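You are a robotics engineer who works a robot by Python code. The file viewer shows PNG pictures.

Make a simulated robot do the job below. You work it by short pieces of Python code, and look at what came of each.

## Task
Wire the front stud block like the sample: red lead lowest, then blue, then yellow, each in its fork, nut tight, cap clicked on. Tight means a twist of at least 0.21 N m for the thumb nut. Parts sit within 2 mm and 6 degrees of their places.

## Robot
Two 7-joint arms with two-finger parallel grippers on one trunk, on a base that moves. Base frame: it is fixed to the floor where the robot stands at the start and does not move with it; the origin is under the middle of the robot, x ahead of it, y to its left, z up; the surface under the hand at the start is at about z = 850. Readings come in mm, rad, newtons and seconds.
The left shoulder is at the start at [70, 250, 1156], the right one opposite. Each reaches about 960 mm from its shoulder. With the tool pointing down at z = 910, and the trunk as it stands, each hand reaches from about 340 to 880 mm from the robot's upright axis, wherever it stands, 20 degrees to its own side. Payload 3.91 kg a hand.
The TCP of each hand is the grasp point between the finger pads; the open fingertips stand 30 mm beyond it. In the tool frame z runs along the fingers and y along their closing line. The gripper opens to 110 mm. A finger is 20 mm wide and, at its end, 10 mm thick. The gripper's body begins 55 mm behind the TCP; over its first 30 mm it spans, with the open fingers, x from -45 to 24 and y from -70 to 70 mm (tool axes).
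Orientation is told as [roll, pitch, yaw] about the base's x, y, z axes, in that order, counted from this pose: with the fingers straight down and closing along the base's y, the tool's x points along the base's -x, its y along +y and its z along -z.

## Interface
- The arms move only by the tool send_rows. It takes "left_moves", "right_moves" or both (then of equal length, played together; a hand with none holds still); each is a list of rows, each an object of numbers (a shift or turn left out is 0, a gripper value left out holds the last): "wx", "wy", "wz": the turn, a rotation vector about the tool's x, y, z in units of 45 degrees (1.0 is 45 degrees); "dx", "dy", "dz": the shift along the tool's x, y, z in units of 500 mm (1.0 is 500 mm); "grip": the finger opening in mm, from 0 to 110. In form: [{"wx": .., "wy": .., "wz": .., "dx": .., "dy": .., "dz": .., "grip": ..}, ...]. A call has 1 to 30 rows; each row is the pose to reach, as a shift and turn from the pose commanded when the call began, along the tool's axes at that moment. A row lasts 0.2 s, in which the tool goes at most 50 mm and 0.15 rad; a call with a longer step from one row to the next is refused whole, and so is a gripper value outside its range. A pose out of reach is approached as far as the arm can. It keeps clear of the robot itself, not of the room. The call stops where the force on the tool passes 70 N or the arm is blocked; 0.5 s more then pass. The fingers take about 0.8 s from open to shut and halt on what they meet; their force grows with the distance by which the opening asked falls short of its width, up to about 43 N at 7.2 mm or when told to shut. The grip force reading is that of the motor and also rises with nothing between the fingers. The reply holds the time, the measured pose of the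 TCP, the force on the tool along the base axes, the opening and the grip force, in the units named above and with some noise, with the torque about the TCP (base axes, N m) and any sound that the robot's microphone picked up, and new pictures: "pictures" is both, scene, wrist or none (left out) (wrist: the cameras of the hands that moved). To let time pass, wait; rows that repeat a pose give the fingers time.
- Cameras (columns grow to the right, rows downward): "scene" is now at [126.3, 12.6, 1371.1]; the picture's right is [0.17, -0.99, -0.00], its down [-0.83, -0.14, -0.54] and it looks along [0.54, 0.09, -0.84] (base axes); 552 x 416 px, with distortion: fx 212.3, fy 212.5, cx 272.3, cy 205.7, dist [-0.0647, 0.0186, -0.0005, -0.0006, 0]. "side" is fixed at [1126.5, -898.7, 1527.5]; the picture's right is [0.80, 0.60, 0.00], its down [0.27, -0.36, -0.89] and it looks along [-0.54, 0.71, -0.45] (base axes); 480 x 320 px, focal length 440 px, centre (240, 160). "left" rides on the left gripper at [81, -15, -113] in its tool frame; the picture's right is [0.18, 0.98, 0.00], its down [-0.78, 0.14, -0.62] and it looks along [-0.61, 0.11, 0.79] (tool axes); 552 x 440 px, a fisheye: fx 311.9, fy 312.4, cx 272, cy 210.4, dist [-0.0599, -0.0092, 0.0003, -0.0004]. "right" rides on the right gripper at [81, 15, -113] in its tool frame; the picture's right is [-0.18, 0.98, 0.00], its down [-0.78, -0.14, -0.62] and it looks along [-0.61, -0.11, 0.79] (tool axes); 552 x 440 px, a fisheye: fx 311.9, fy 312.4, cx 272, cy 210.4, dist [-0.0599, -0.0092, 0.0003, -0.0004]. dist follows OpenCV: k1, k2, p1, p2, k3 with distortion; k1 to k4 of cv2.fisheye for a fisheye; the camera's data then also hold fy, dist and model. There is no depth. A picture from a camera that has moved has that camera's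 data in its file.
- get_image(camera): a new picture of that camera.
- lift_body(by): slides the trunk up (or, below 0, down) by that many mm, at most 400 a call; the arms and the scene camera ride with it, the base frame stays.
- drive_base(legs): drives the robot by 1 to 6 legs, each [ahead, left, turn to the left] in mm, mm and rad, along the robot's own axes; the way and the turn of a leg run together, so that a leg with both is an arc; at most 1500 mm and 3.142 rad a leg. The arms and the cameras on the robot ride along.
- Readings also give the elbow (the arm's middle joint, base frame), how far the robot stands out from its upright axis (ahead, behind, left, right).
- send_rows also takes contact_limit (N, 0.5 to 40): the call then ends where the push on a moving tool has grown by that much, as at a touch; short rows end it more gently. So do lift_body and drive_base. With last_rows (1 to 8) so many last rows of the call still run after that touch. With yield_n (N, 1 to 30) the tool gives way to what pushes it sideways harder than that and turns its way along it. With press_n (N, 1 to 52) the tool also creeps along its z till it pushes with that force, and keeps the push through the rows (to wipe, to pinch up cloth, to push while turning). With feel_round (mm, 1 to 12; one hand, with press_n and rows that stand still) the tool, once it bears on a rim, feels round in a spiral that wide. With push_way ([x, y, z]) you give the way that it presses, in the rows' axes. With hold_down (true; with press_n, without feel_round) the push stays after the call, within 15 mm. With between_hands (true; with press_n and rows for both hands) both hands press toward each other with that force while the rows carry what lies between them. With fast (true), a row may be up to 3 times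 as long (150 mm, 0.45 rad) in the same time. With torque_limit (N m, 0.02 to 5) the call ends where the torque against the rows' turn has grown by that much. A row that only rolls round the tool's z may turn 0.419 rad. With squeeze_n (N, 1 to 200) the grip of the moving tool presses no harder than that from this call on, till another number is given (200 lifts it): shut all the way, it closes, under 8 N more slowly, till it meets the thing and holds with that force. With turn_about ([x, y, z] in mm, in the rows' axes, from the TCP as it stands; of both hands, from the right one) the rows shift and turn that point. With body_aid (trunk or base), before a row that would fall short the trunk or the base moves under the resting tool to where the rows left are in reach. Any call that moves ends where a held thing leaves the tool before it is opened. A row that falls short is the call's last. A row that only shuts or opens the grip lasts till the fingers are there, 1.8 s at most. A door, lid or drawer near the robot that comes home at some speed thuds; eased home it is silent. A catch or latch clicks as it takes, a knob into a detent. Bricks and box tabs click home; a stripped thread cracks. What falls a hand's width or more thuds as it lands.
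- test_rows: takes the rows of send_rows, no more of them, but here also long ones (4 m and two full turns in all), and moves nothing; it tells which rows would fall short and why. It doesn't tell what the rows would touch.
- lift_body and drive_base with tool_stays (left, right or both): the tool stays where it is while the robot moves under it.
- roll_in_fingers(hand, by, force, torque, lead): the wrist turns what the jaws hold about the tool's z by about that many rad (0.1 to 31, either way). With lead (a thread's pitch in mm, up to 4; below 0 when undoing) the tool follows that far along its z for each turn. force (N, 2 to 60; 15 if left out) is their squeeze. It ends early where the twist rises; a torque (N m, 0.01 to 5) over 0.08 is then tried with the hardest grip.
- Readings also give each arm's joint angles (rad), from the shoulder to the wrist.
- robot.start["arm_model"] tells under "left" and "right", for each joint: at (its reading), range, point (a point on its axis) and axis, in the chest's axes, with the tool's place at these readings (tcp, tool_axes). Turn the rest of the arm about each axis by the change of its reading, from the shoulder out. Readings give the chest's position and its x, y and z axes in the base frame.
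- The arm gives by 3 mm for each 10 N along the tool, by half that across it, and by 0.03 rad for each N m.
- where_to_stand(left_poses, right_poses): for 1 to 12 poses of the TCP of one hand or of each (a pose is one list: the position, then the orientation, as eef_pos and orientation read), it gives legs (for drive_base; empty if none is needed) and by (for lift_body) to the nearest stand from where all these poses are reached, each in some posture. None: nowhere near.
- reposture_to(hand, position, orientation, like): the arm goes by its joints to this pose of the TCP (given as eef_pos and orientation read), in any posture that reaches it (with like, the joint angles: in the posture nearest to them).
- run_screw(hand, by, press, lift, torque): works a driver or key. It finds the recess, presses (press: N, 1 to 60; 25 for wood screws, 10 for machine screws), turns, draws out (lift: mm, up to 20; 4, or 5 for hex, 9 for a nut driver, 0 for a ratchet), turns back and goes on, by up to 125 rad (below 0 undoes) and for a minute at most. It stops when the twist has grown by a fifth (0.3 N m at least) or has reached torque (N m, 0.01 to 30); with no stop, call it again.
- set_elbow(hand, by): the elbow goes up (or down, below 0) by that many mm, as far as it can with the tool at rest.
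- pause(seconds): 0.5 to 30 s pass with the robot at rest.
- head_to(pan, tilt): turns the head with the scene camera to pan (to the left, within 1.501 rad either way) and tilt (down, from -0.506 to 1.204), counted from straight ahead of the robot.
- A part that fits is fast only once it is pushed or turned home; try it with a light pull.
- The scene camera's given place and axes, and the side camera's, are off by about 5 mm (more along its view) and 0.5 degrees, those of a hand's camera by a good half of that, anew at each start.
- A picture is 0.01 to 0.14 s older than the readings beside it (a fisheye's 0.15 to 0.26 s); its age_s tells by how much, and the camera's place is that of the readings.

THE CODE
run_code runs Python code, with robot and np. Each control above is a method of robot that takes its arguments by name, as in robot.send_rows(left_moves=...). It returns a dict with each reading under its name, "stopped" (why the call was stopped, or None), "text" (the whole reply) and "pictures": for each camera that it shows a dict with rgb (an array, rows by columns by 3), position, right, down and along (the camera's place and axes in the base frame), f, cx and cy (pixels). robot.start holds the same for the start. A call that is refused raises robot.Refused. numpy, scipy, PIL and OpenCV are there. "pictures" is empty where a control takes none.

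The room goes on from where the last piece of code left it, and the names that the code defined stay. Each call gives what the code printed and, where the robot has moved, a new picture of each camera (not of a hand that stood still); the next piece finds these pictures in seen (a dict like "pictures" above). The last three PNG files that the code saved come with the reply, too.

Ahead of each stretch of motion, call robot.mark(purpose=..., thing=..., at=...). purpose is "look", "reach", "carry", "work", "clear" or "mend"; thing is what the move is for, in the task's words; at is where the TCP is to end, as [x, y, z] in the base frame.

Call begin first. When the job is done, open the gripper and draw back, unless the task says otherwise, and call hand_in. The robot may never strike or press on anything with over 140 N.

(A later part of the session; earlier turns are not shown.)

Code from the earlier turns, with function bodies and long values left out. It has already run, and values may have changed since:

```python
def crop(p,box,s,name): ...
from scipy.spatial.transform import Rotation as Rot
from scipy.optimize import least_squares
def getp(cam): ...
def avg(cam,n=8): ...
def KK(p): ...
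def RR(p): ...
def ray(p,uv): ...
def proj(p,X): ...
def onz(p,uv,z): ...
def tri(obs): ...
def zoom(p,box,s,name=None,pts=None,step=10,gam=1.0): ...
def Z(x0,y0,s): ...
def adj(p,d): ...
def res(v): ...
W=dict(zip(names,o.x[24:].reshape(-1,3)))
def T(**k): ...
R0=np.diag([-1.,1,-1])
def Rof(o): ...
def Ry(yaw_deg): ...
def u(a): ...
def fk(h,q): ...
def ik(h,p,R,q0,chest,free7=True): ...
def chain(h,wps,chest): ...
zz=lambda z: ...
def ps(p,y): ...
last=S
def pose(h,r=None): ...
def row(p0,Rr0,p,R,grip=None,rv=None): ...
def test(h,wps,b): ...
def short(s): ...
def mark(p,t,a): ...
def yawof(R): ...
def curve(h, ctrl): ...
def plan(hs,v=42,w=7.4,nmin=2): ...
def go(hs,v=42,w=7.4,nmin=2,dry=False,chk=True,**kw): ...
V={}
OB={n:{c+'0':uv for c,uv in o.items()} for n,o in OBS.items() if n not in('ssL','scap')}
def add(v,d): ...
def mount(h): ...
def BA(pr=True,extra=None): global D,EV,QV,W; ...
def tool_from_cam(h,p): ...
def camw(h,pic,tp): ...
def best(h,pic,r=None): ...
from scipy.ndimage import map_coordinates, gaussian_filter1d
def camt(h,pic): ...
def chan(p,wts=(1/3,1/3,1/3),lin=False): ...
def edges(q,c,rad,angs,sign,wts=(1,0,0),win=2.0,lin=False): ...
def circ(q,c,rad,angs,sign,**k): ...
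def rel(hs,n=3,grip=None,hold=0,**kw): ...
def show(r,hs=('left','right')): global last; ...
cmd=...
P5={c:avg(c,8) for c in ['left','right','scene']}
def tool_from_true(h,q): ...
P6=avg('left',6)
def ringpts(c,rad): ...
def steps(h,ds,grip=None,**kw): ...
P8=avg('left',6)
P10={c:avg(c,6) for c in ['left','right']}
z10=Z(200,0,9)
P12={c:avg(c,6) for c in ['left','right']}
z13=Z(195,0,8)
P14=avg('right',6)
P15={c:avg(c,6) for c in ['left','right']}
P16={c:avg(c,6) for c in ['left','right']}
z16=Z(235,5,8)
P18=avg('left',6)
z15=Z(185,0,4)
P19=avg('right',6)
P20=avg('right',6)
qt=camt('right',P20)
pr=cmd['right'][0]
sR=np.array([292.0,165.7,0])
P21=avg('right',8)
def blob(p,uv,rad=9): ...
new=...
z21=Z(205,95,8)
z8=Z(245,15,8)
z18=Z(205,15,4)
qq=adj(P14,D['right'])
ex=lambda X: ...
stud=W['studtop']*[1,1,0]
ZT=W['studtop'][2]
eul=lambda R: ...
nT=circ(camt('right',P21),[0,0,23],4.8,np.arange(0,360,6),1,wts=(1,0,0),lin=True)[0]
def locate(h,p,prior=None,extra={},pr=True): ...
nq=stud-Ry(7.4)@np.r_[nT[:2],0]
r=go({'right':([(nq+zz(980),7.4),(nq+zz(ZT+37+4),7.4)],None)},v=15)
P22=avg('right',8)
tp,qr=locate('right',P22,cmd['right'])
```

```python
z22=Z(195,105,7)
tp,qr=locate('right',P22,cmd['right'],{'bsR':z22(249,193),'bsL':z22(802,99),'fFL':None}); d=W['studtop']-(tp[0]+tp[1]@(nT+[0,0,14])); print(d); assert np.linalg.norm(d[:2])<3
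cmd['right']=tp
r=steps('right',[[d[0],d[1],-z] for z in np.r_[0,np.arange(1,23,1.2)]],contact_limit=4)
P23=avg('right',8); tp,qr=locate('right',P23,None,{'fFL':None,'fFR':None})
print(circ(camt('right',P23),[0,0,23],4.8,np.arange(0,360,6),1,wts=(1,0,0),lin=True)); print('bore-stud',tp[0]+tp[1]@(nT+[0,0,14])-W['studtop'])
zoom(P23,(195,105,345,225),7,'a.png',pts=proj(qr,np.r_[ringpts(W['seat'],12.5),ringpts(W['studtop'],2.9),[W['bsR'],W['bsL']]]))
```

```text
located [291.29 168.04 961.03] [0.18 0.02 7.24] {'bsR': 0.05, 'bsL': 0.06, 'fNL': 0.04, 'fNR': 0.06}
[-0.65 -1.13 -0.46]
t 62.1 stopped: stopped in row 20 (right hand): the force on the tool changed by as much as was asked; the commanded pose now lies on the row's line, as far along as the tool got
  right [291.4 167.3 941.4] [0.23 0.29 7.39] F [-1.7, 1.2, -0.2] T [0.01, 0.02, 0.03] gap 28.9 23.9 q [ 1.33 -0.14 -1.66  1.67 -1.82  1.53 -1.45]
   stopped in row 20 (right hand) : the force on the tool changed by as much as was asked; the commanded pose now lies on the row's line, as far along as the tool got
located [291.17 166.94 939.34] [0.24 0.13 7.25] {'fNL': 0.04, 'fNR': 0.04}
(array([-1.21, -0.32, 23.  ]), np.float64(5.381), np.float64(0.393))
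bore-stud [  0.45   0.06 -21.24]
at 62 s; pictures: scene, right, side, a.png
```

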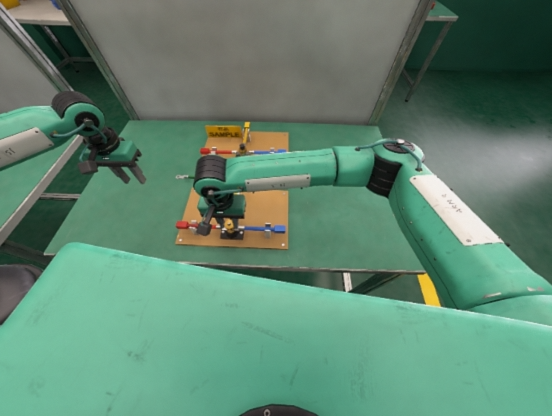

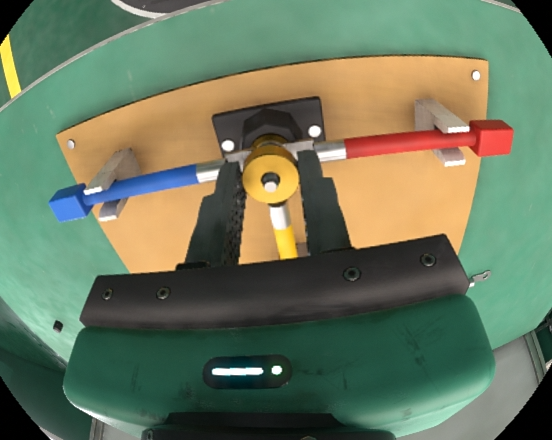

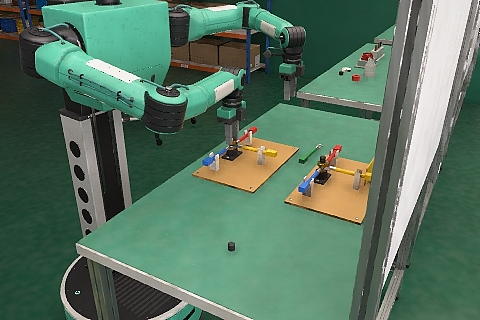

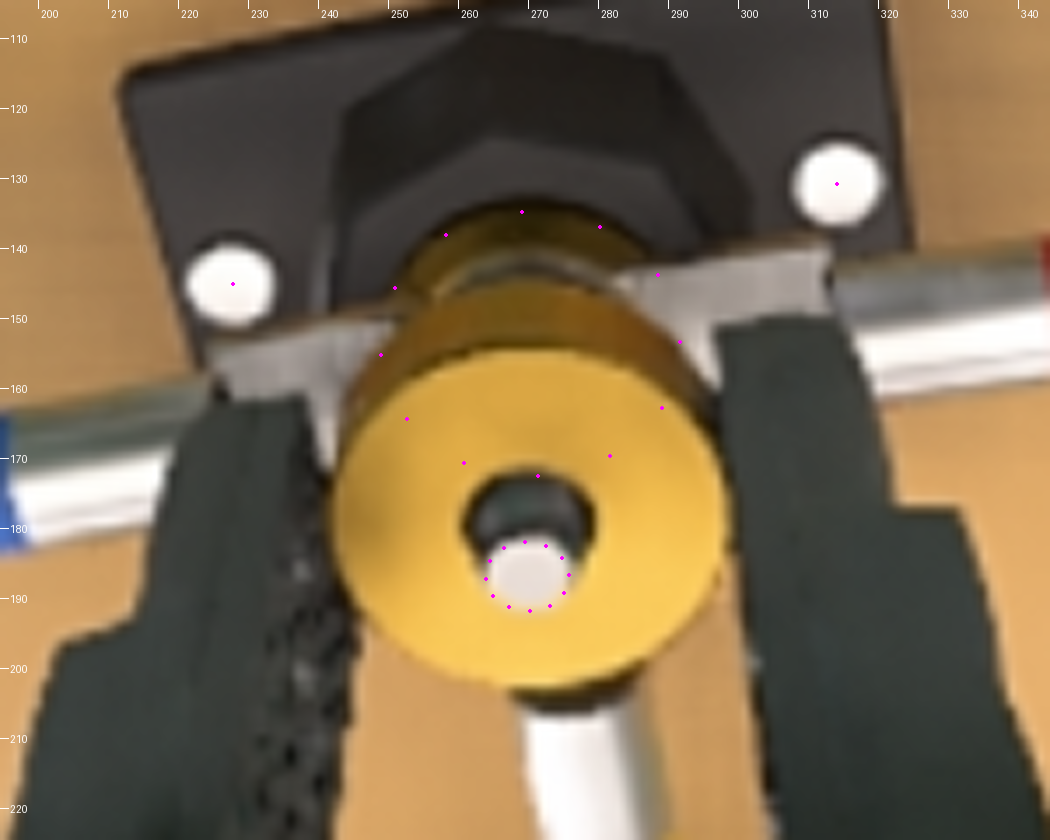

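```python
mark('work','thumb nut',stud+zz(937))
def turn(deg,step=8,**kw):
    n=int(np.ceil(abs(deg)/step)); rows=[{'wz':float(deg*(i+1)/n/45)} for i in range(n)]
    r=robot.send_rows(right_moves=rows,**kw); cmd['right']=None; show(r,['right']); return r
r=turn(50,press_n=3,torque_limit=0.2,turn_about=[-0.7,0,0])
def look(name='a.png',ex={}):
    p=avg('right',6); tp,qr=locate('right',p,best('right',p),ex)
    zoom(p,(195,105,345,225),7,name,pts=proj(qr,np.r_[ringpts(W['studtop'],2.9),[W['bsR'],W['bsL']]])); return p,tp,qr
P24,tp,qr=look()
def nutstate(p,zt):
    # tip and nut-top circles in the tool frame; the tip's depth zt is given, the nut's follows from being coaxial
    qt=camt('right',p); t=circ(qt,[-.5,0,zt],3,np.arange(0,360,10),-1,wts=(0,0,1),win=1.6,lin=True); return t
print(nutstate(P23,939.34-ZT),nutstate(P24,tp[0][2]-ZT))
```

```text
t 63.9 stopped: None
  right [291.5 167.1 941. ] [  0.23   0.23 -42.34] F [0.2, 0.6, 2.7] T [0.02, 0.04, 0.04] gap 28.8 23.6 q [ 1.27 -0.13 -1.62  1.68 -1.87  1.59 -0.59]
located [299.09 162.86 935.3 ] [ -0.23   0.16 -41.69] {'fFL': 0.02, 'fNR': 0.08}
(array([-0.21, -0.14, 15.77]), np.float64(2.833), np.float64(0.082)) (array([ 2.41,  0.31, 11.73]), np.float64(2.74), np.float64(0.072))
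at 64 s; pictures: scene, right, side, a.png
```

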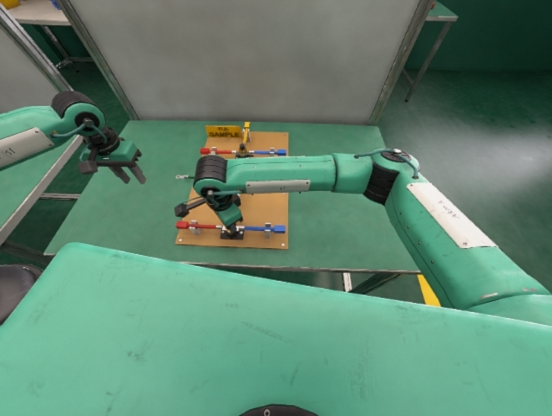

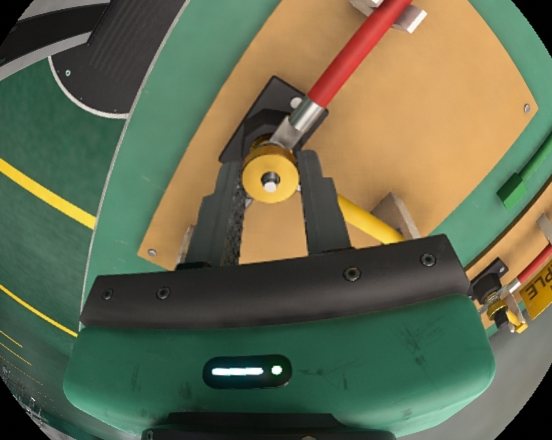

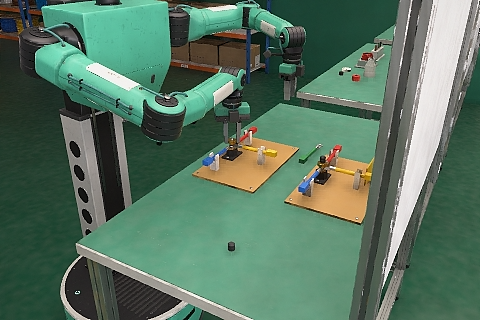

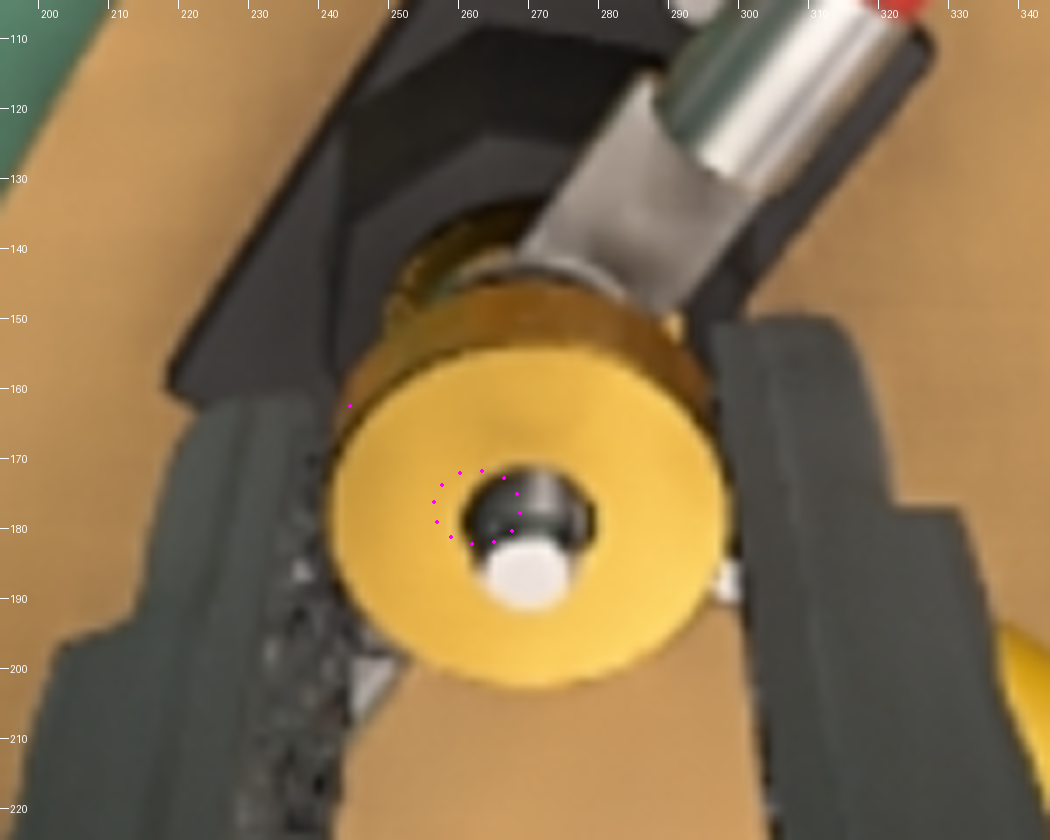

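```python
def protr(p):
    im=p['rgbf']; col=im[:,267:273].mean(1); ys=np.arange(140,210,.05)
    def edge(ch,lo,hi,sg):
        v=np.interp(ys,np.arange(440),col@np.array(ch)); g=sg*gaussian_filter1d(v,14,order=1); g[(ys<lo)|(ys>hi)]=0; i=g.argmax(); w=np.clip(g-.6*g[i],0,None)*(abs(ys-ys[i])<2); return (w*ys).sum()/w.sum()
    a=edge([1,0,0],164,178,-1); b=edge([0,0,1],186,204,-1); return np.array([a,b,b-a])
print(protr(P23),protr(P24))
def regrip(deg=100,sq=12,d=(0,0,0)):
    n=int(np.ceil(deg/22)); sh=dict(zip(['dx','dy','dz'],[float(v/500) for v in d]))
    rows=[{'grip':37}]+([dict(sh,wz=-8/45)] if any(d) else [])+[dict(sh,wz=float(-deg*(i+1)/n/45)) for i in range(n)]+[dict(sh,wz=-deg/45,grip=0)]
    r=robot.send_rows(right_moves=rows,squeeze_n=sq); cmd['right']=None; show(r,['right']); return r
r=regrip(100); Pa=avg('right',4); print(protr(Pa)); zoom(Pa,(195,105,345,225),6,'a.png')
if not r['stopped']:
    r=turn(100,step=17,press_n=3,torque_limit=0.15); Pb=avg('right',4); print(protr(Pb)); zoom(Pb,(195,105,345,225),6,'b.png')
```

```text
[171.67 191.53  19.86] [171.16 191.5   20.34]
t 66.7 stopped: None
  right [291.4 166.5 938.7] [ 0.4   0.11 57.58] F [-2.6, 3.2, 1.3] T [0.06, -0.01, 0.03] gap 29.6 11.2 q [ 1.4  -0.14 -1.73  1.67 -1.75  1.46 -2.31]
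[173.86 194.23  20.37]
t 68.3 stopped: None
  right [290.2 168.2 938.5] [ -0.11   0.17 -42.57] F [-1.6, 5.4, 1.6] T [0.08, 0.0, 0.08] gap 29.7 11.0 q [ 1.3  -0.13 -1.64  1.67 -1.84  1.56 -0.58]
[173.92 194.48  20.55]
at 68 s; pictures: scene, side, a.png, b.png
```

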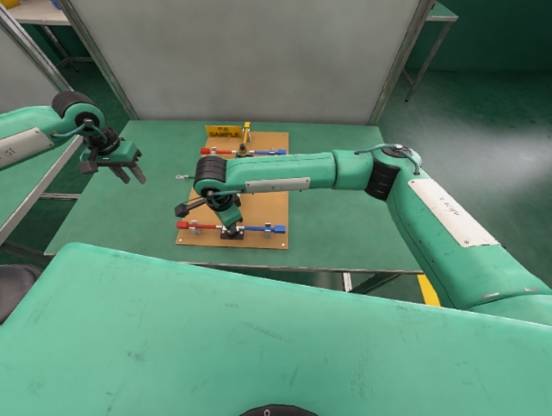

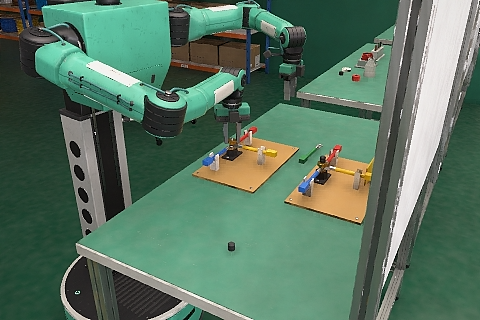

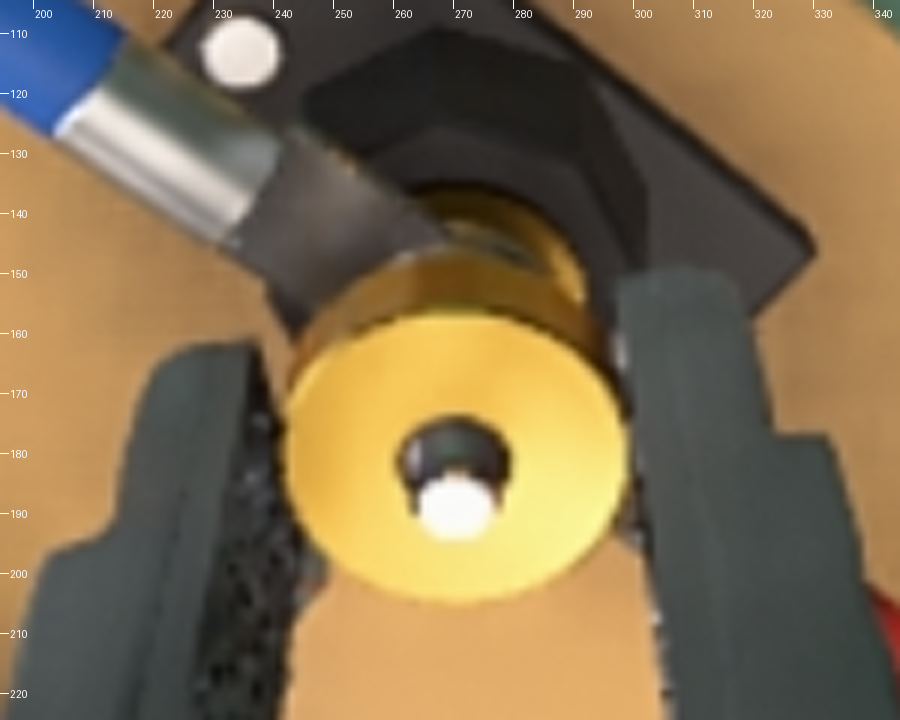

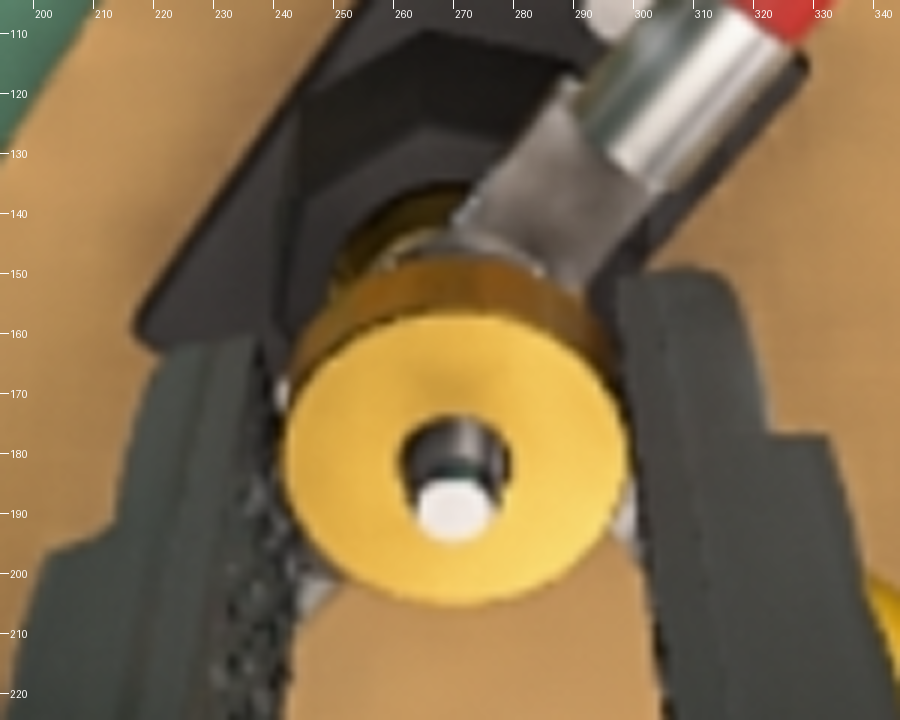

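```python
def stroke(zt,sq=12,tl=0.15,F=None,press=True):
    p,R=pose('right'); F=np.array(last['right_wrist_force'] if F is None else F)
    d=np.r_[np.clip(F[:2]*.11,-.7,.7),np.clip(zt-p[2],-.3,2)]
    r=regrip(100,sq,R.T@d); assert not r['stopped']; F1=np.array(r['right_wrist_force'])
    print('   grip',protr(avg('right',4)))
    r=turn(100,step=15,torque_limit=tl,**({'press_n':2} if press else {})); Pb=avg('right',4); print('   end',protr(Pb)); zoom(Pb,(195,105,345,225),6,'b.png')
    return r,(F1+r['right_wrist_force'])/2
r,Fm=stroke(940.5,F=[-2.1,4.3,0])
if not r['stopped'] and r['right_ft_torque'][2]<.13: r,Fm=stroke(940.2,F=Fm)
```

```text
t 71.7 stopped: None
  right [292.1 165.8 939.3] [ 0.34  0.11 57.52] F [-0.1, -0.3, -0.4] T [0.06, 0.09, 0.04] gap 28.9 12.1 q [ 1.42 -0.15 -1.74  1.67 -1.74  1.44 -2.3 ]
   grip [171.95 192.46  20.51]
t 73.6 stopped: None
  right [292.  165.7 938.9] [  0.06   0.06 -42.51] F [-0.9, 0.1, -0.3] T [0.03, -0.03, 0.05] gap 28.8 11.5 q [ 1.32 -0.14 -1.67  1.67 -1.82  1.53 -0.57]
   end [171.86 192.83  20.97]
t 76.7 stopped: None
  right [290.1 167.3 940.7] [ 0.06  0.17 57.52] F [2.4, 1.1, 0.2] T [0.01, -0.03, -0.02] gap 27.3 11.7 q [ 1.44 -0.15 -1.75  1.67 -1.72  1.43 -2.29]
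   grip [172.  192.9  20.9]
t 78.6 stopped: None
  right [290.3 167.2 939.6] [  0.11   0.   -42.69] F [1.9, 3.4, 1.5] T [0.04, -0.03, 0.05] gap 27.3 12.1 q [ 1.35 -0.14 -1.68  1.68 -1.8   1.51 -0.56]
   end [172.12 193.11  20.98]
at 79 s; pictures: scene, side, b.png
```

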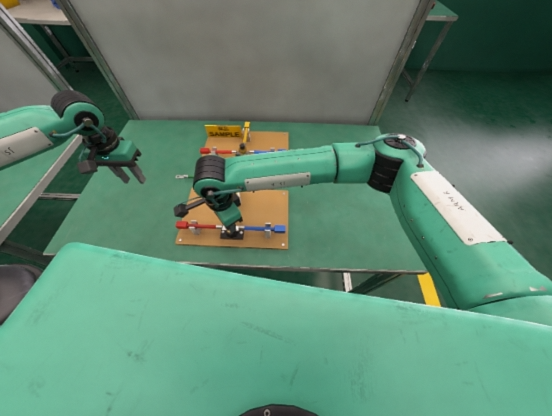

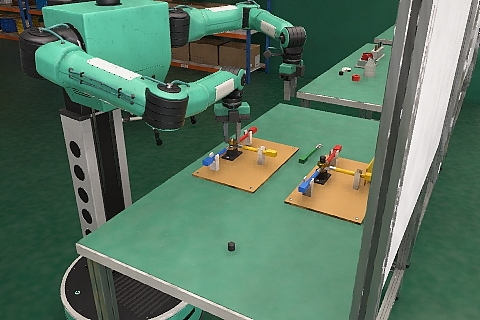

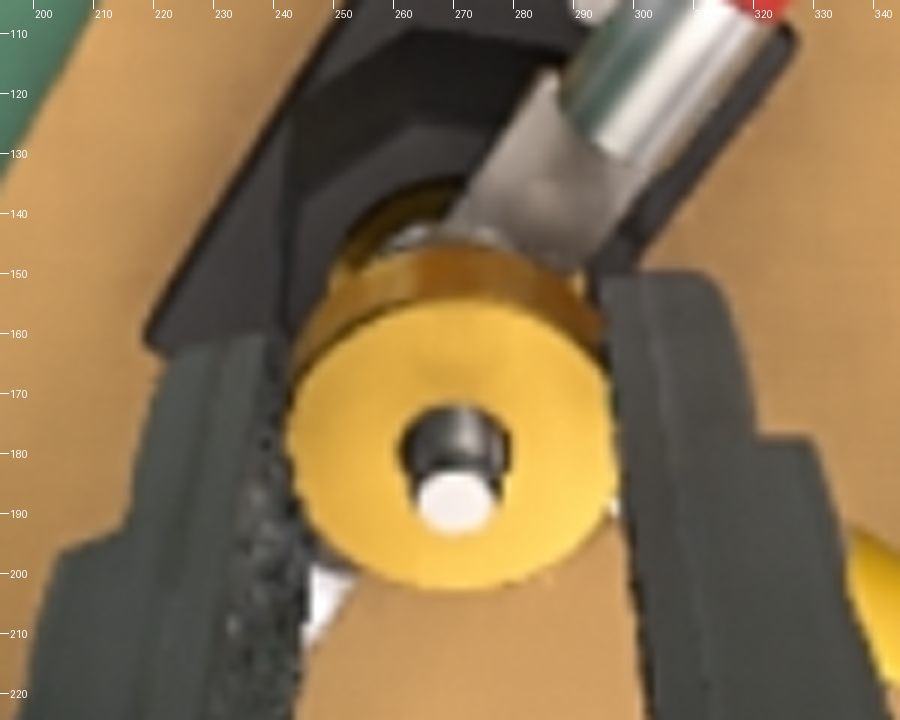

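```python
zt=940
for i in range(3):
    r,Fm=stroke(zt,F=Fm); zt-=.3
    if r['stopped'] or r['right_ft_torque'][2]>.12: break
```

```text
t 82.0 stopped: None
  right [290.9 167.7 939.6] [ 0.    0.   57.47] F [1.4, 0.4, -0.2] T [0.05, 0.0, -0.03] gap 28.9 8.7 q [ 1.46 -0.15 -1.77  1.68 -1.71  1.4  -2.29]
   grip [172.1  193.09  20.99]
t 83.9 stopped: None
  right [291.3 167.6 938.8] [  0.11   0.4  -42.86] F [-0.2, 3.1, -1.0] T [0.02, 0.01, 0.04] gap 27.4 9.3 q [ 1.38 -0.14 -1.71  1.68 -1.77  1.48 -0.55]
   end [172.62 194.28  21.66]
t 87.3 stopped: None
  right [291.2 166.7 940.6] [ 0.11  0.06 57.41] F [-0.4, -3.6, -0.5] T [-0.07, 0.02, -0.05] gap 28.8 12.3 q [ 1.47 -0.16 -1.78  1.67 -1.69  1.39 -2.29]
   grip [170.81 192.44  21.63]
t 89.2 stopped: None
  right [292.7 167.5 939.7] [  0.    -0.06 -43.09] F [2.6, -1.9, -0.2] T [-0.15, -0.03, 0.03] gap 27.5 12.1 q [ 1.4  -0.15 -1.73  1.67 -1.76  1.46 -0.55]
   end [169.55 191.75  22.2 ]
t 92.2 stopped: None
  right [290.1 167.4 938.2] [ 0.06  0.   57.35] F [-0.2, 0.1, 0.0] T [0.05, 0.0, 0.01] gap 28.6 11.4 q [ 1.48 -0.16 -1.79  1.67 -1.68  1.37 -2.29]
   grip [172.46 194.53  22.06]
t 94.1 stopped: None
  right [291.3 168.6 936.9] [  0.11   0.23 -42.74] F [-0.4, 3.0, 1.7] T [0.09, 0.02, 0.04] gap 27.4 12.0 q [ 1.42 -0.15 -1.74  1.67 -1.74  1.44 -0.55]
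   end [173.14 195.72  22.57]
at 94 s; pictures: scene, side, b.png
```

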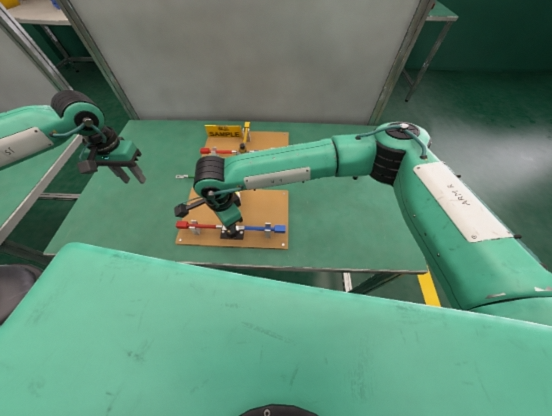

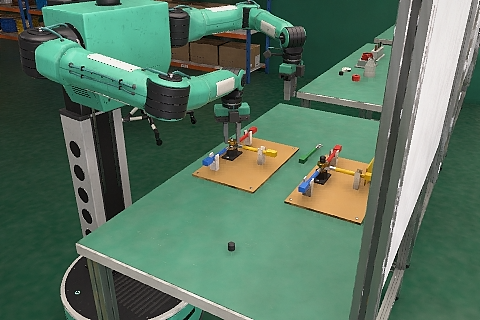

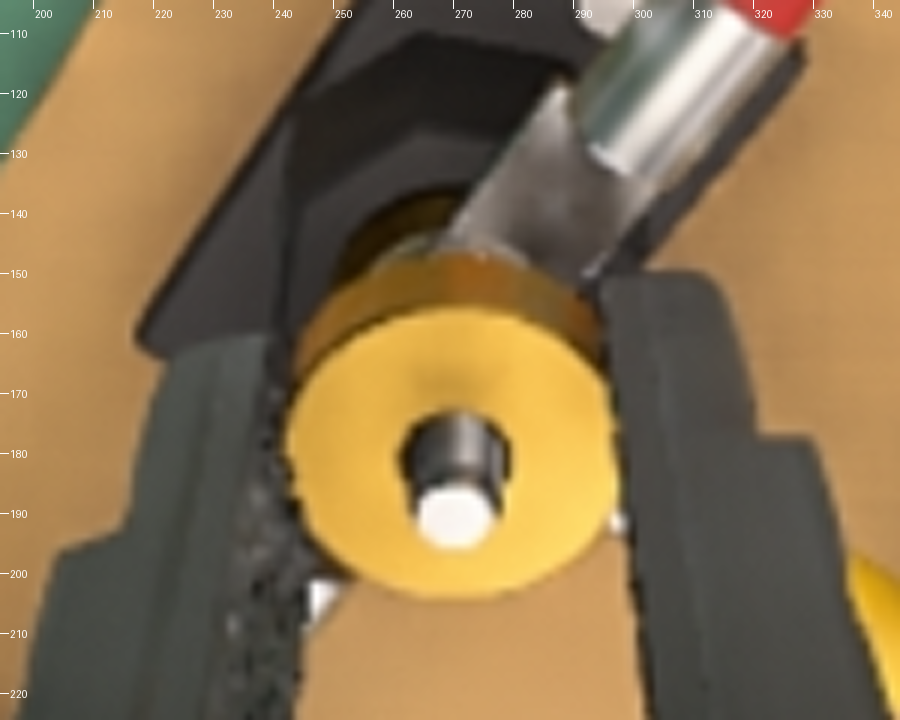

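```python
def stroke(zt,sq=12,tl=0.15,F=None,step=9,back=90,fw=90):
    p,R=pose('right'); F=np.array(last['right_wrist_force'] if F is None else F)
    d=np.r_[np.clip(F[:2]*.08,-.5,.5),np.clip(zt-p[2],0,1.2)]
    r=regrip(back,sq,R.T@d); assert not r['stopped']; F1=np.array(r['right_wrist_force'])
    print('   grip',protr(avg('right',4)))
    r=turn(fw,step=step,torque_limit=tl,press_n=2); Pb=avg('right',4); print('   end',protr(Pb)); zoom(Pb,(195,105,345,225),6,'b.png')
    return r,(F1+r['right_wrist_force'])/2
zt=938
for i in range(3):
    r,Fm=stroke(zt,F=Fm); zt-=.3
    if r['stopped'] or r['right_ft_torque'][2]>.12: break
```

```text
t 97.1 stopped: None
  right [291.6 167.7 938.4] [-0.06  0.29 47.61] F [1.9, -2.4, 0.7] T [0.0, -0.06, 0.01] gap 27.3 9.3 q [ 1.49 -0.17 -1.8   1.67 -1.68  1.37 -2.11]
   grip [173.33 195.68  22.35]
t 99.6 stopped: None
  right [290.6 167.4 938.1] [  0.    -0.06 -42.8 ] F [2.5, 1.2, -0.5] T [0.07, -0.04, 0.03] gap 27.3 8.7 q [ 1.43 -0.15 -1.75  1.67 -1.73  1.43 -0.54]
   end [173.53 196.01  22.48]
t 102.7 stopped: None
  right [290.6 165.3 937.8] [ 0.23  0.23 47.38] F [0.4, -2.5, 0.1] T [0.01, 0.0, -0.03] gap 27.3 12.5 q [ 1.49 -0.16 -1.8   1.67 -1.67  1.36 -2.11]
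   grip [174.48 197.08  22.6 ]
t 105.2 stopped: None
  right [290.5 169.3 937.3] [  0.11   0.17 -42.97] F [1.5, 3.0, 2.0] T [0.18, -0.1, 0.07] gap 27.4 12.0 q [ 1.44 -0.15 -1.76  1.67 -1.72  1.42 -0.54]
   end [174.46 197.32  22.87]
t 109.0 stopped: None
  right [289.8 166.4 935.5] [-0.06  0.23 47.38] F [0.0, -0.4, 0.4] T [0.02, 0.01, 0.02] gap 27.6 8.9 q [ 1.5  -0.17 -1.81  1.67 -1.67  1.35 -2.11]
   grip [174.42 197.69  23.27]
t 111.5 stopped: None
  right [290.4 167.  935.3] [ -0.11   0.34 -42.69] F [-1.2, 2.8, -0.2] T [0.15, 0.0, 0.03] gap 27.6 8.6 q [ 1.44 -0.15 -1.77  1.67 -1.72  1.4  -0.55]
   end [173.92 197.98  24.07]
at 112 s; pictures: scene, side, b.png
```

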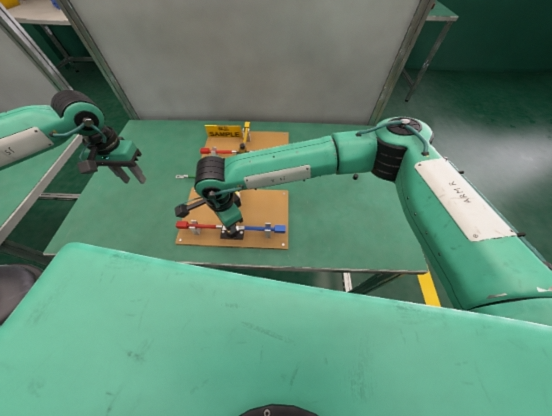

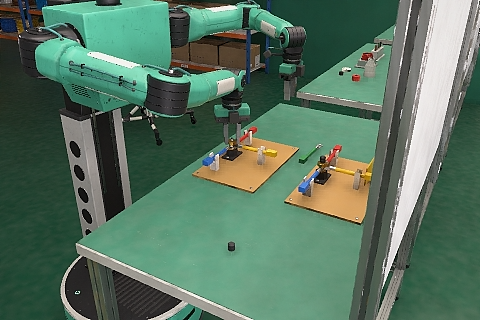

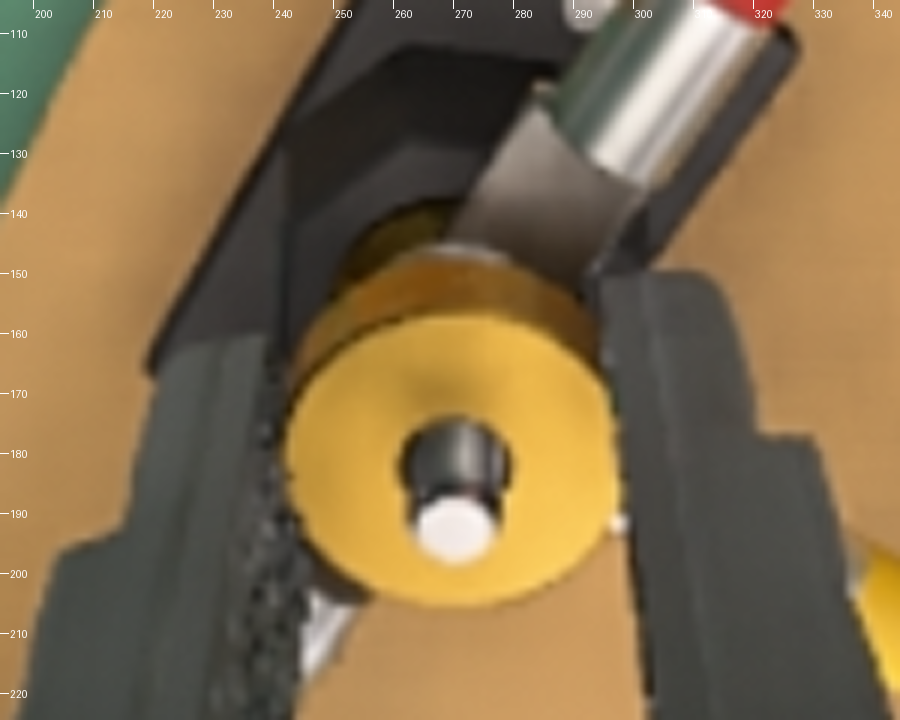

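```python
Pb=avg('right',8)
def onaxis(q,uv,ax):
    o=least_squares(lambda z:proj(q,[ax[0],ax[1],z[0]])-uv,[900.]); return o.x[0].round(2),np.linalg.norm(o.fun).round(2)
print('yellow ring top',onaxis(QV['right21'],z21(547,226),stud))
zoom(Pb,(455,255,545,345),10,'a.png')
Pd=avg('side',8); zoom(Pd,(205,125,345,195),10,'b.png',gam=.7)
zoom(P19,(30,190,80,240),16,'c.png',gam=.6)
```

```text
yellow ring top (np.float64(897.28), np.float64(0.73))
at 112 s; pictures: a.png, b.png, c.png
```

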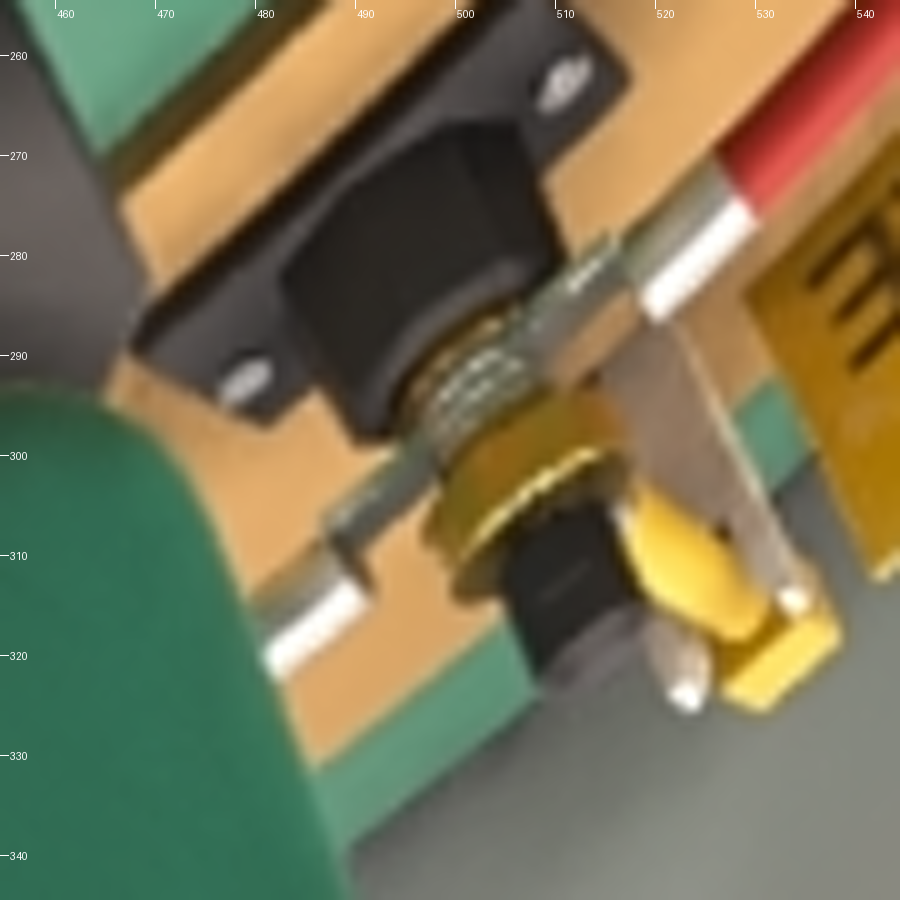

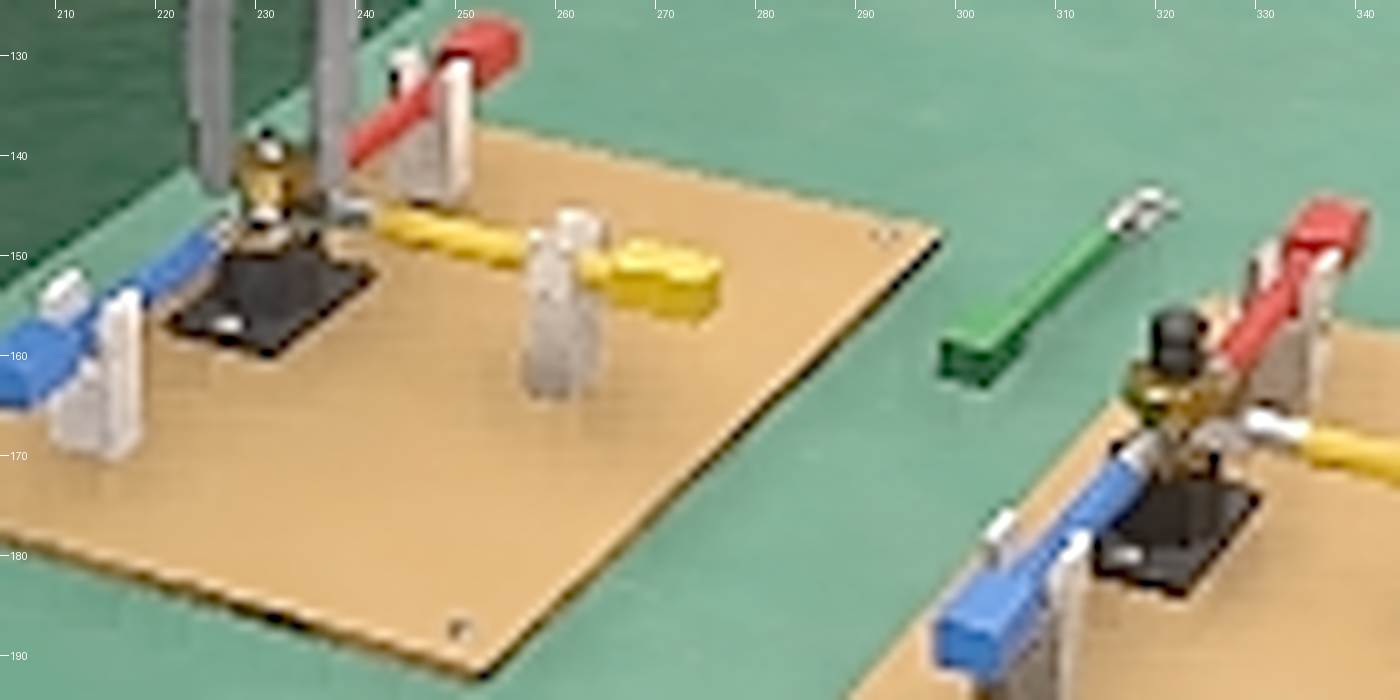

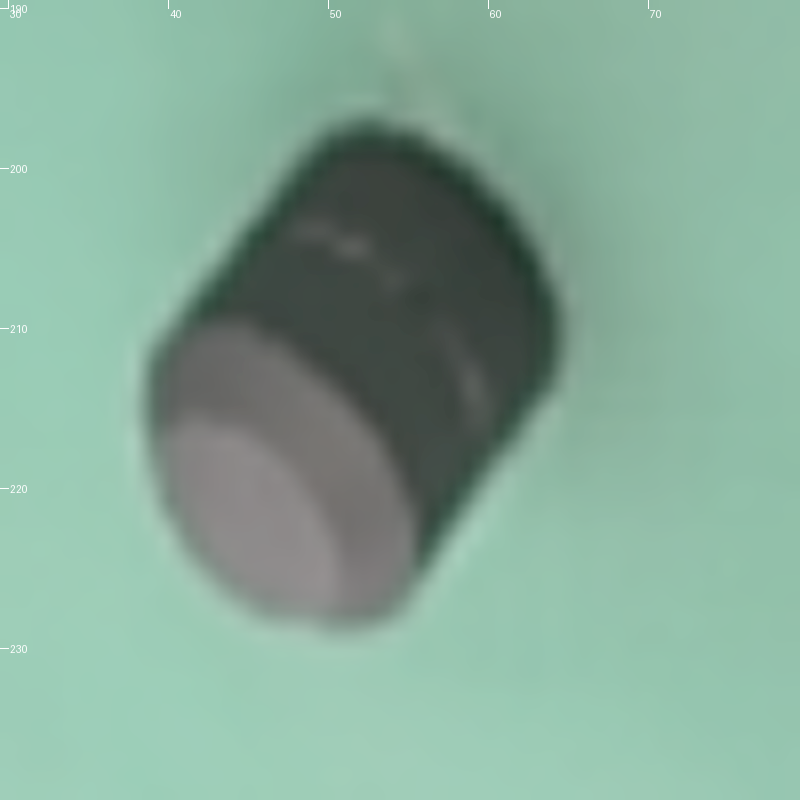

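```python
zs=Z(455,255,10); qs=camw('right',Pb,best('right',Pb))
sc0=W['ssR']+28.85*u(97.5); ob=[(W['ssR'],zs(245,382)),(W['ssR']+57.7*u(97.5),zs(566,84))]
e=least_squares(lambda e:np.r_[np.concatenate([proj(adj(qs,np.r_[0,0,0,e]),X)-uv for X,uv in ob]),e/.02],np.zeros(3)); print(e.fun); qs=adj(qs,np.r_[0,0,0,e.x])
vd=qs['position']-sc0; vd[2]=0; vd/=np.linalg.norm(vd)
def hgt(uv,rad):
    best_=min(((np.min(np.linalg.norm(proj(qs,np.array([np.r_[sc0[:2],z]+rad*u(a+np.degrees(np.arctan2(vd[1],vd[0]))) for a in range(-60,61,2)]))-uv,axis=1)),z) for z in np.arange(880,935,.25))); return best_[1]
print('nut top edge',hgt(zs(525,487),15),'disc bottom',hgt(zs(490,428),15),'rings',[hgt(zs(*p),9.3) for p in [(466,374),(476,388),(485,403)]],'cap shoulder',hgt(zs(585,628),8.5),'cap bottom',hgt(zs(545,518),8.5),'cap top',onaxis(qs,zs(606,668),sc0))
zoom(Pb,(455,255,545,345),10,'a.png',pts=proj(qs,np.r_[ringpts(np.r_[sc0[:2],911],15),ringpts(np.r_[sc0[:2],927],8.5),ringpts(np.r_[sc0[:2],888.7],12.5)]))
qt=camt('right',Pb); 
for zt_ in (11,12,13): print(circ(qt,[-.5,0,zt_],3,np.arange(90,270,10),-1,wts=(0,0,1),win=1.6,lin=True))
for zn in (22,23,24): print(circ(qt,[-.5,0,zn],4.9,np.arange(-100,100,10),1,wts=(1,0,-1),win=1.6))
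```

```text
[ 0.25 -0.16 -0.22  0.13  0.19  0.2  -0.24]
nut top edge 911.0 disc bottom 901.0 rings [np.float64(890.25), np.float64(892.75), np.float64(895.5)] cap shoulder 929.5 cap bottom 913.75 cap top (np.float64(933.24), np.float64(0.19))
(array([-0.73, -0.02, 11.  ]), np.float64(2.835), np.float64(0.056))
(array([-1.41, -0.16, 12.  ]), np.float64(2.859), np.float64(0.056))
(array([-2.08, -0.29, 13.  ]), np.float64(2.882), np.float64(0.057))
(array([-1.61, -0.27, 22.  ]), np.float64(4.653), np.float64(0.056))
(array([-2.24, -0.4 , 23.  ]), np.float64(4.686), np.float64(0.055))
(array([-2.86, -0.52, 24.  ]), np.float64(4.723), np.float64(0.048))
at 112 s; pictures: a.png
```

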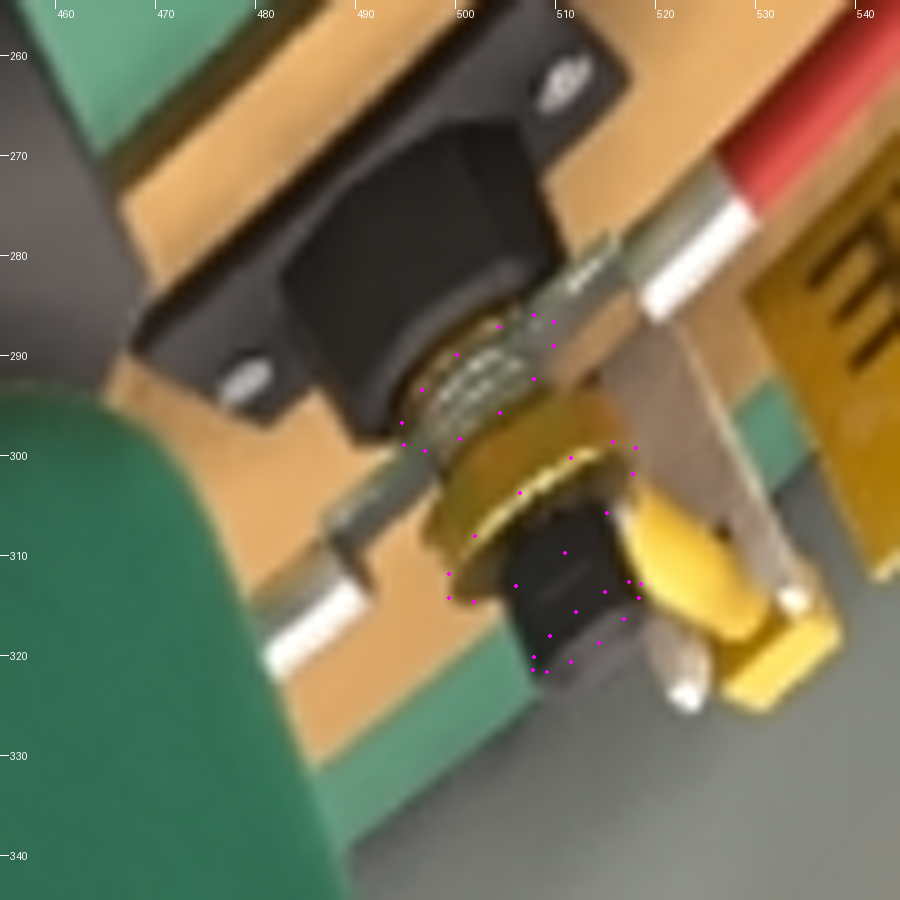

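```python
zt=937
for i in range(7):
    r,Fm=stroke(max(zt,935.5),F=Fm,step=13 if i<3 else 9); zt-=.3
    if r['stopped'] or r['right_ft_torque'][2]>.12 or np.linalg.norm(r['right_wrist_force'])>10: break
```

```text
t 114.5 stopped: None
  right [291.2 166.8 937. ] [-0.06 -0.29 47.27] F [2.4, 1.4, 0.2] T [0.01, -0.05, -0.03] gap 27.6 11.4 q [ 1.5  -0.17 -1.82  1.68 -1.67  1.34 -2.1 ]
   grip [172.56 196.33  23.77]
t 116.4 stopped: None
  right [291.4 168.5 937.1] [  0.11   0.   -42.69] F [2.0, 2.0, 1.7] T [0.01, -0.01, 0.03] gap 27.3 10.8 q [ 1.45 -0.16 -1.77  1.67 -1.72  1.4  -0.54]
   end [172.96 197.04  24.08]
t 119.5 stopped: None
  right [291.1 166.3 935.5] [ 0.17  0.   47.21] F [-0.3, -0.6, 0.2] T [-0.05, -0.05, -0.01] gap 27.6 8.8 q [ 1.5  -0.17 -1.82  1.67 -1.67  1.34 -2.1 ]
   grip [174.85 198.78  23.93]
t 121.4 stopped: None
  right [290.9 167.4 934.9] [  0.06   0.34 -42.97] F [-0.7, 3.9, 0.2] T [0.01, 0.0, 0.05] gap 27.6 8.3 q [ 1.45 -0.15 -1.78  1.67 -1.71  1.39 -0.54]
   end [174.85 199.21  24.36]
t 125.2 stopped: None
  right [291.8 166.8 936.6] [ 0.06  0.23 47.38] F [0.3, 0.4, -0.5] T [0.02, -0.02, 0.02] gap 27.6 11.6 q [ 1.51 -0.17 -1.82  1.67 -1.66  1.34 -2.11]
   grip [172.21 196.51  24.31]
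t 127.1 stopped: None
  right [291.9 167.  936.3] [  0.06   0.29 -42.74] F [-0.9, 4.7, 3.1] T [0.05, 0.02, 0.04] gap 27.4 11.6 q [ 1.46 -0.15 -1.78  1.67 -1.7   1.38 -0.55]
   end [172.2  196.89  24.68]
t 131.1 stopped: None
  right [291.4 167.2 934. ] [ 0.11  0.4  47.38] F [-0.6, 1.9, -0.3] T [0.02, 0.03, 0.02] gap 27.5 7.6 q [ 1.51 -0.17 -1.83  1.67 -1.66  1.33 -2.11]
   grip [173.59 198.48  24.89]
t 133.2 stopped: stopped in row 8 (right hand): the torque grew by the amount asked; the commanded pose is now the measured one
  right [291.9 167.1 934.1] [  0.17   0.34 -10.14] F [-1.8, 1.8, -0.3] T [0.07, 0.05, -0.03] gap 27.5 8.1 q [ 1.48 -0.16 -1.8   1.67 -1.68  1.36 -1.11]
   stopped in row 8 (right hand) : the torque grew by the amount asked; the commanded pose is now the measured one
   end [172.14 196.97  24.83]
at 133 s; pictures: scene, right, side, b.png
```

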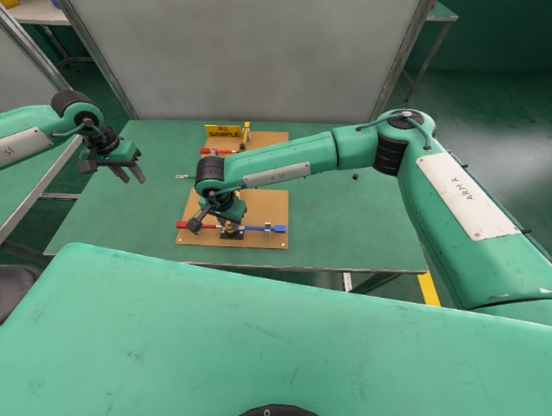

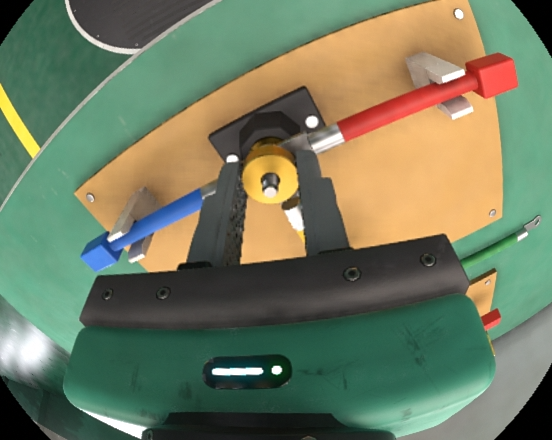

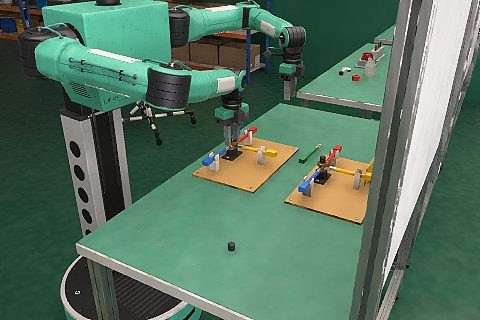

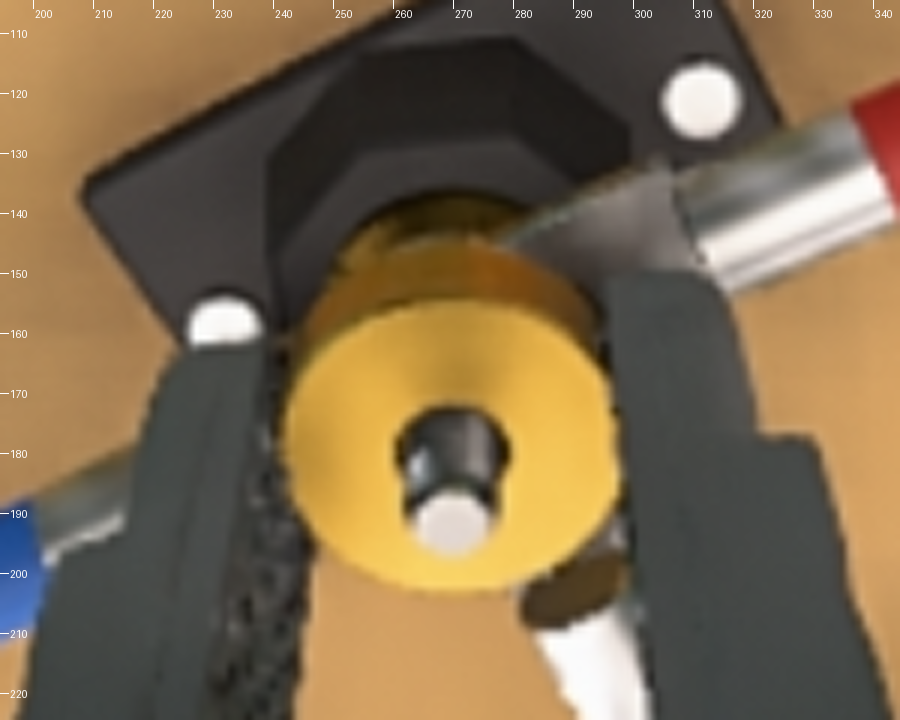

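```python
p,R=pose('right')
r=regrip(45,30,R.T@np.array([-.2,.2,2.3])); Pa=avg('right',4); print(protr(Pa))
r=turn(5,step=.7,torque_limit=0.27); Pb=avg('right',4); print(protr(Pb)); print(r['text'])
zoom(Pb,(195,105,345,225),6,'b.png')
```

```text
t 135.3 stopped: None
  right [290.4 166.6 937.2] [ 0.23  0.17 35.07] F [-0.6, 0.7, 0.6] T [-0.01, -0.01, 0.02] gap 27.1 20.0 q [ 1.51 -0.17 -1.82  1.67 -1.66  1.34 -1.9 ]
[169.89 194.28  24.39]
t 137.2 stopped: None
  right [290.3 166.6 937.2] [ 0.11  0.06 29.79] F [2.2, 1.0, 3.0] T [0.04, -0.03, 0.06] gap 27.0 25.3 q [ 1.51 -0.17 -1.82  1.67 -1.66  1.34 -1.8 ]
[170.03 194.3   24.27]
time_s: 137.2
left_eef_pos: [339.8, 450.2, 1028.9]
left_orientation: [0.001, 0.0, 0.135]
left_wrist_force: [-0.7, -0.2, 0.0]
left_ft_torque: [0.0, 0.0, 0.04]
left_finger_gap: 38.3
left_grasp_force: 0.0
left_joint angles: [1.407, 1.543, -1.466, 2.101, -1.611, 1.52, -2.447]
left_elbow: [11.9, 625.2, 1240.9]
right_eef_pos: [290.3, 166.6, 937.2]
right_orientation: [0.002, 0.001, 0.52]
right_wrist_force: [2.2, 1.0, 3.0]
right_ft_torque: [0.04, -0.03, 0.06]
right_finger_gap: 27.0
right_grasp_force: 25.3
right_joint angles: [1.508, -0.169, -1.817, 1.674, -1.662, 1.34, -1.801]
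right_elbow: [371.3, -186.1, 1214.7]
right joints allow a turn about the tool's z of: [4.887, -1.047]
trunk travel left (down, up): [-680.0, 260.0]
robot x, y, heading: [-89.5, -22.6, -0.006]
stands out: [529.0, 290.0, 724.0, 316.0]
chest position: [-85.3, -20.3, 1244.5]
chest axes: [[1.0, 0.0003, -0.0032], [-0.0003, 1.0, -0.0025], [0.0032, 0.0025, 1.0]]
head pan, tilt: [0.173, 0.993]
at 137 s; pictures: scene, right, side, b.png
```

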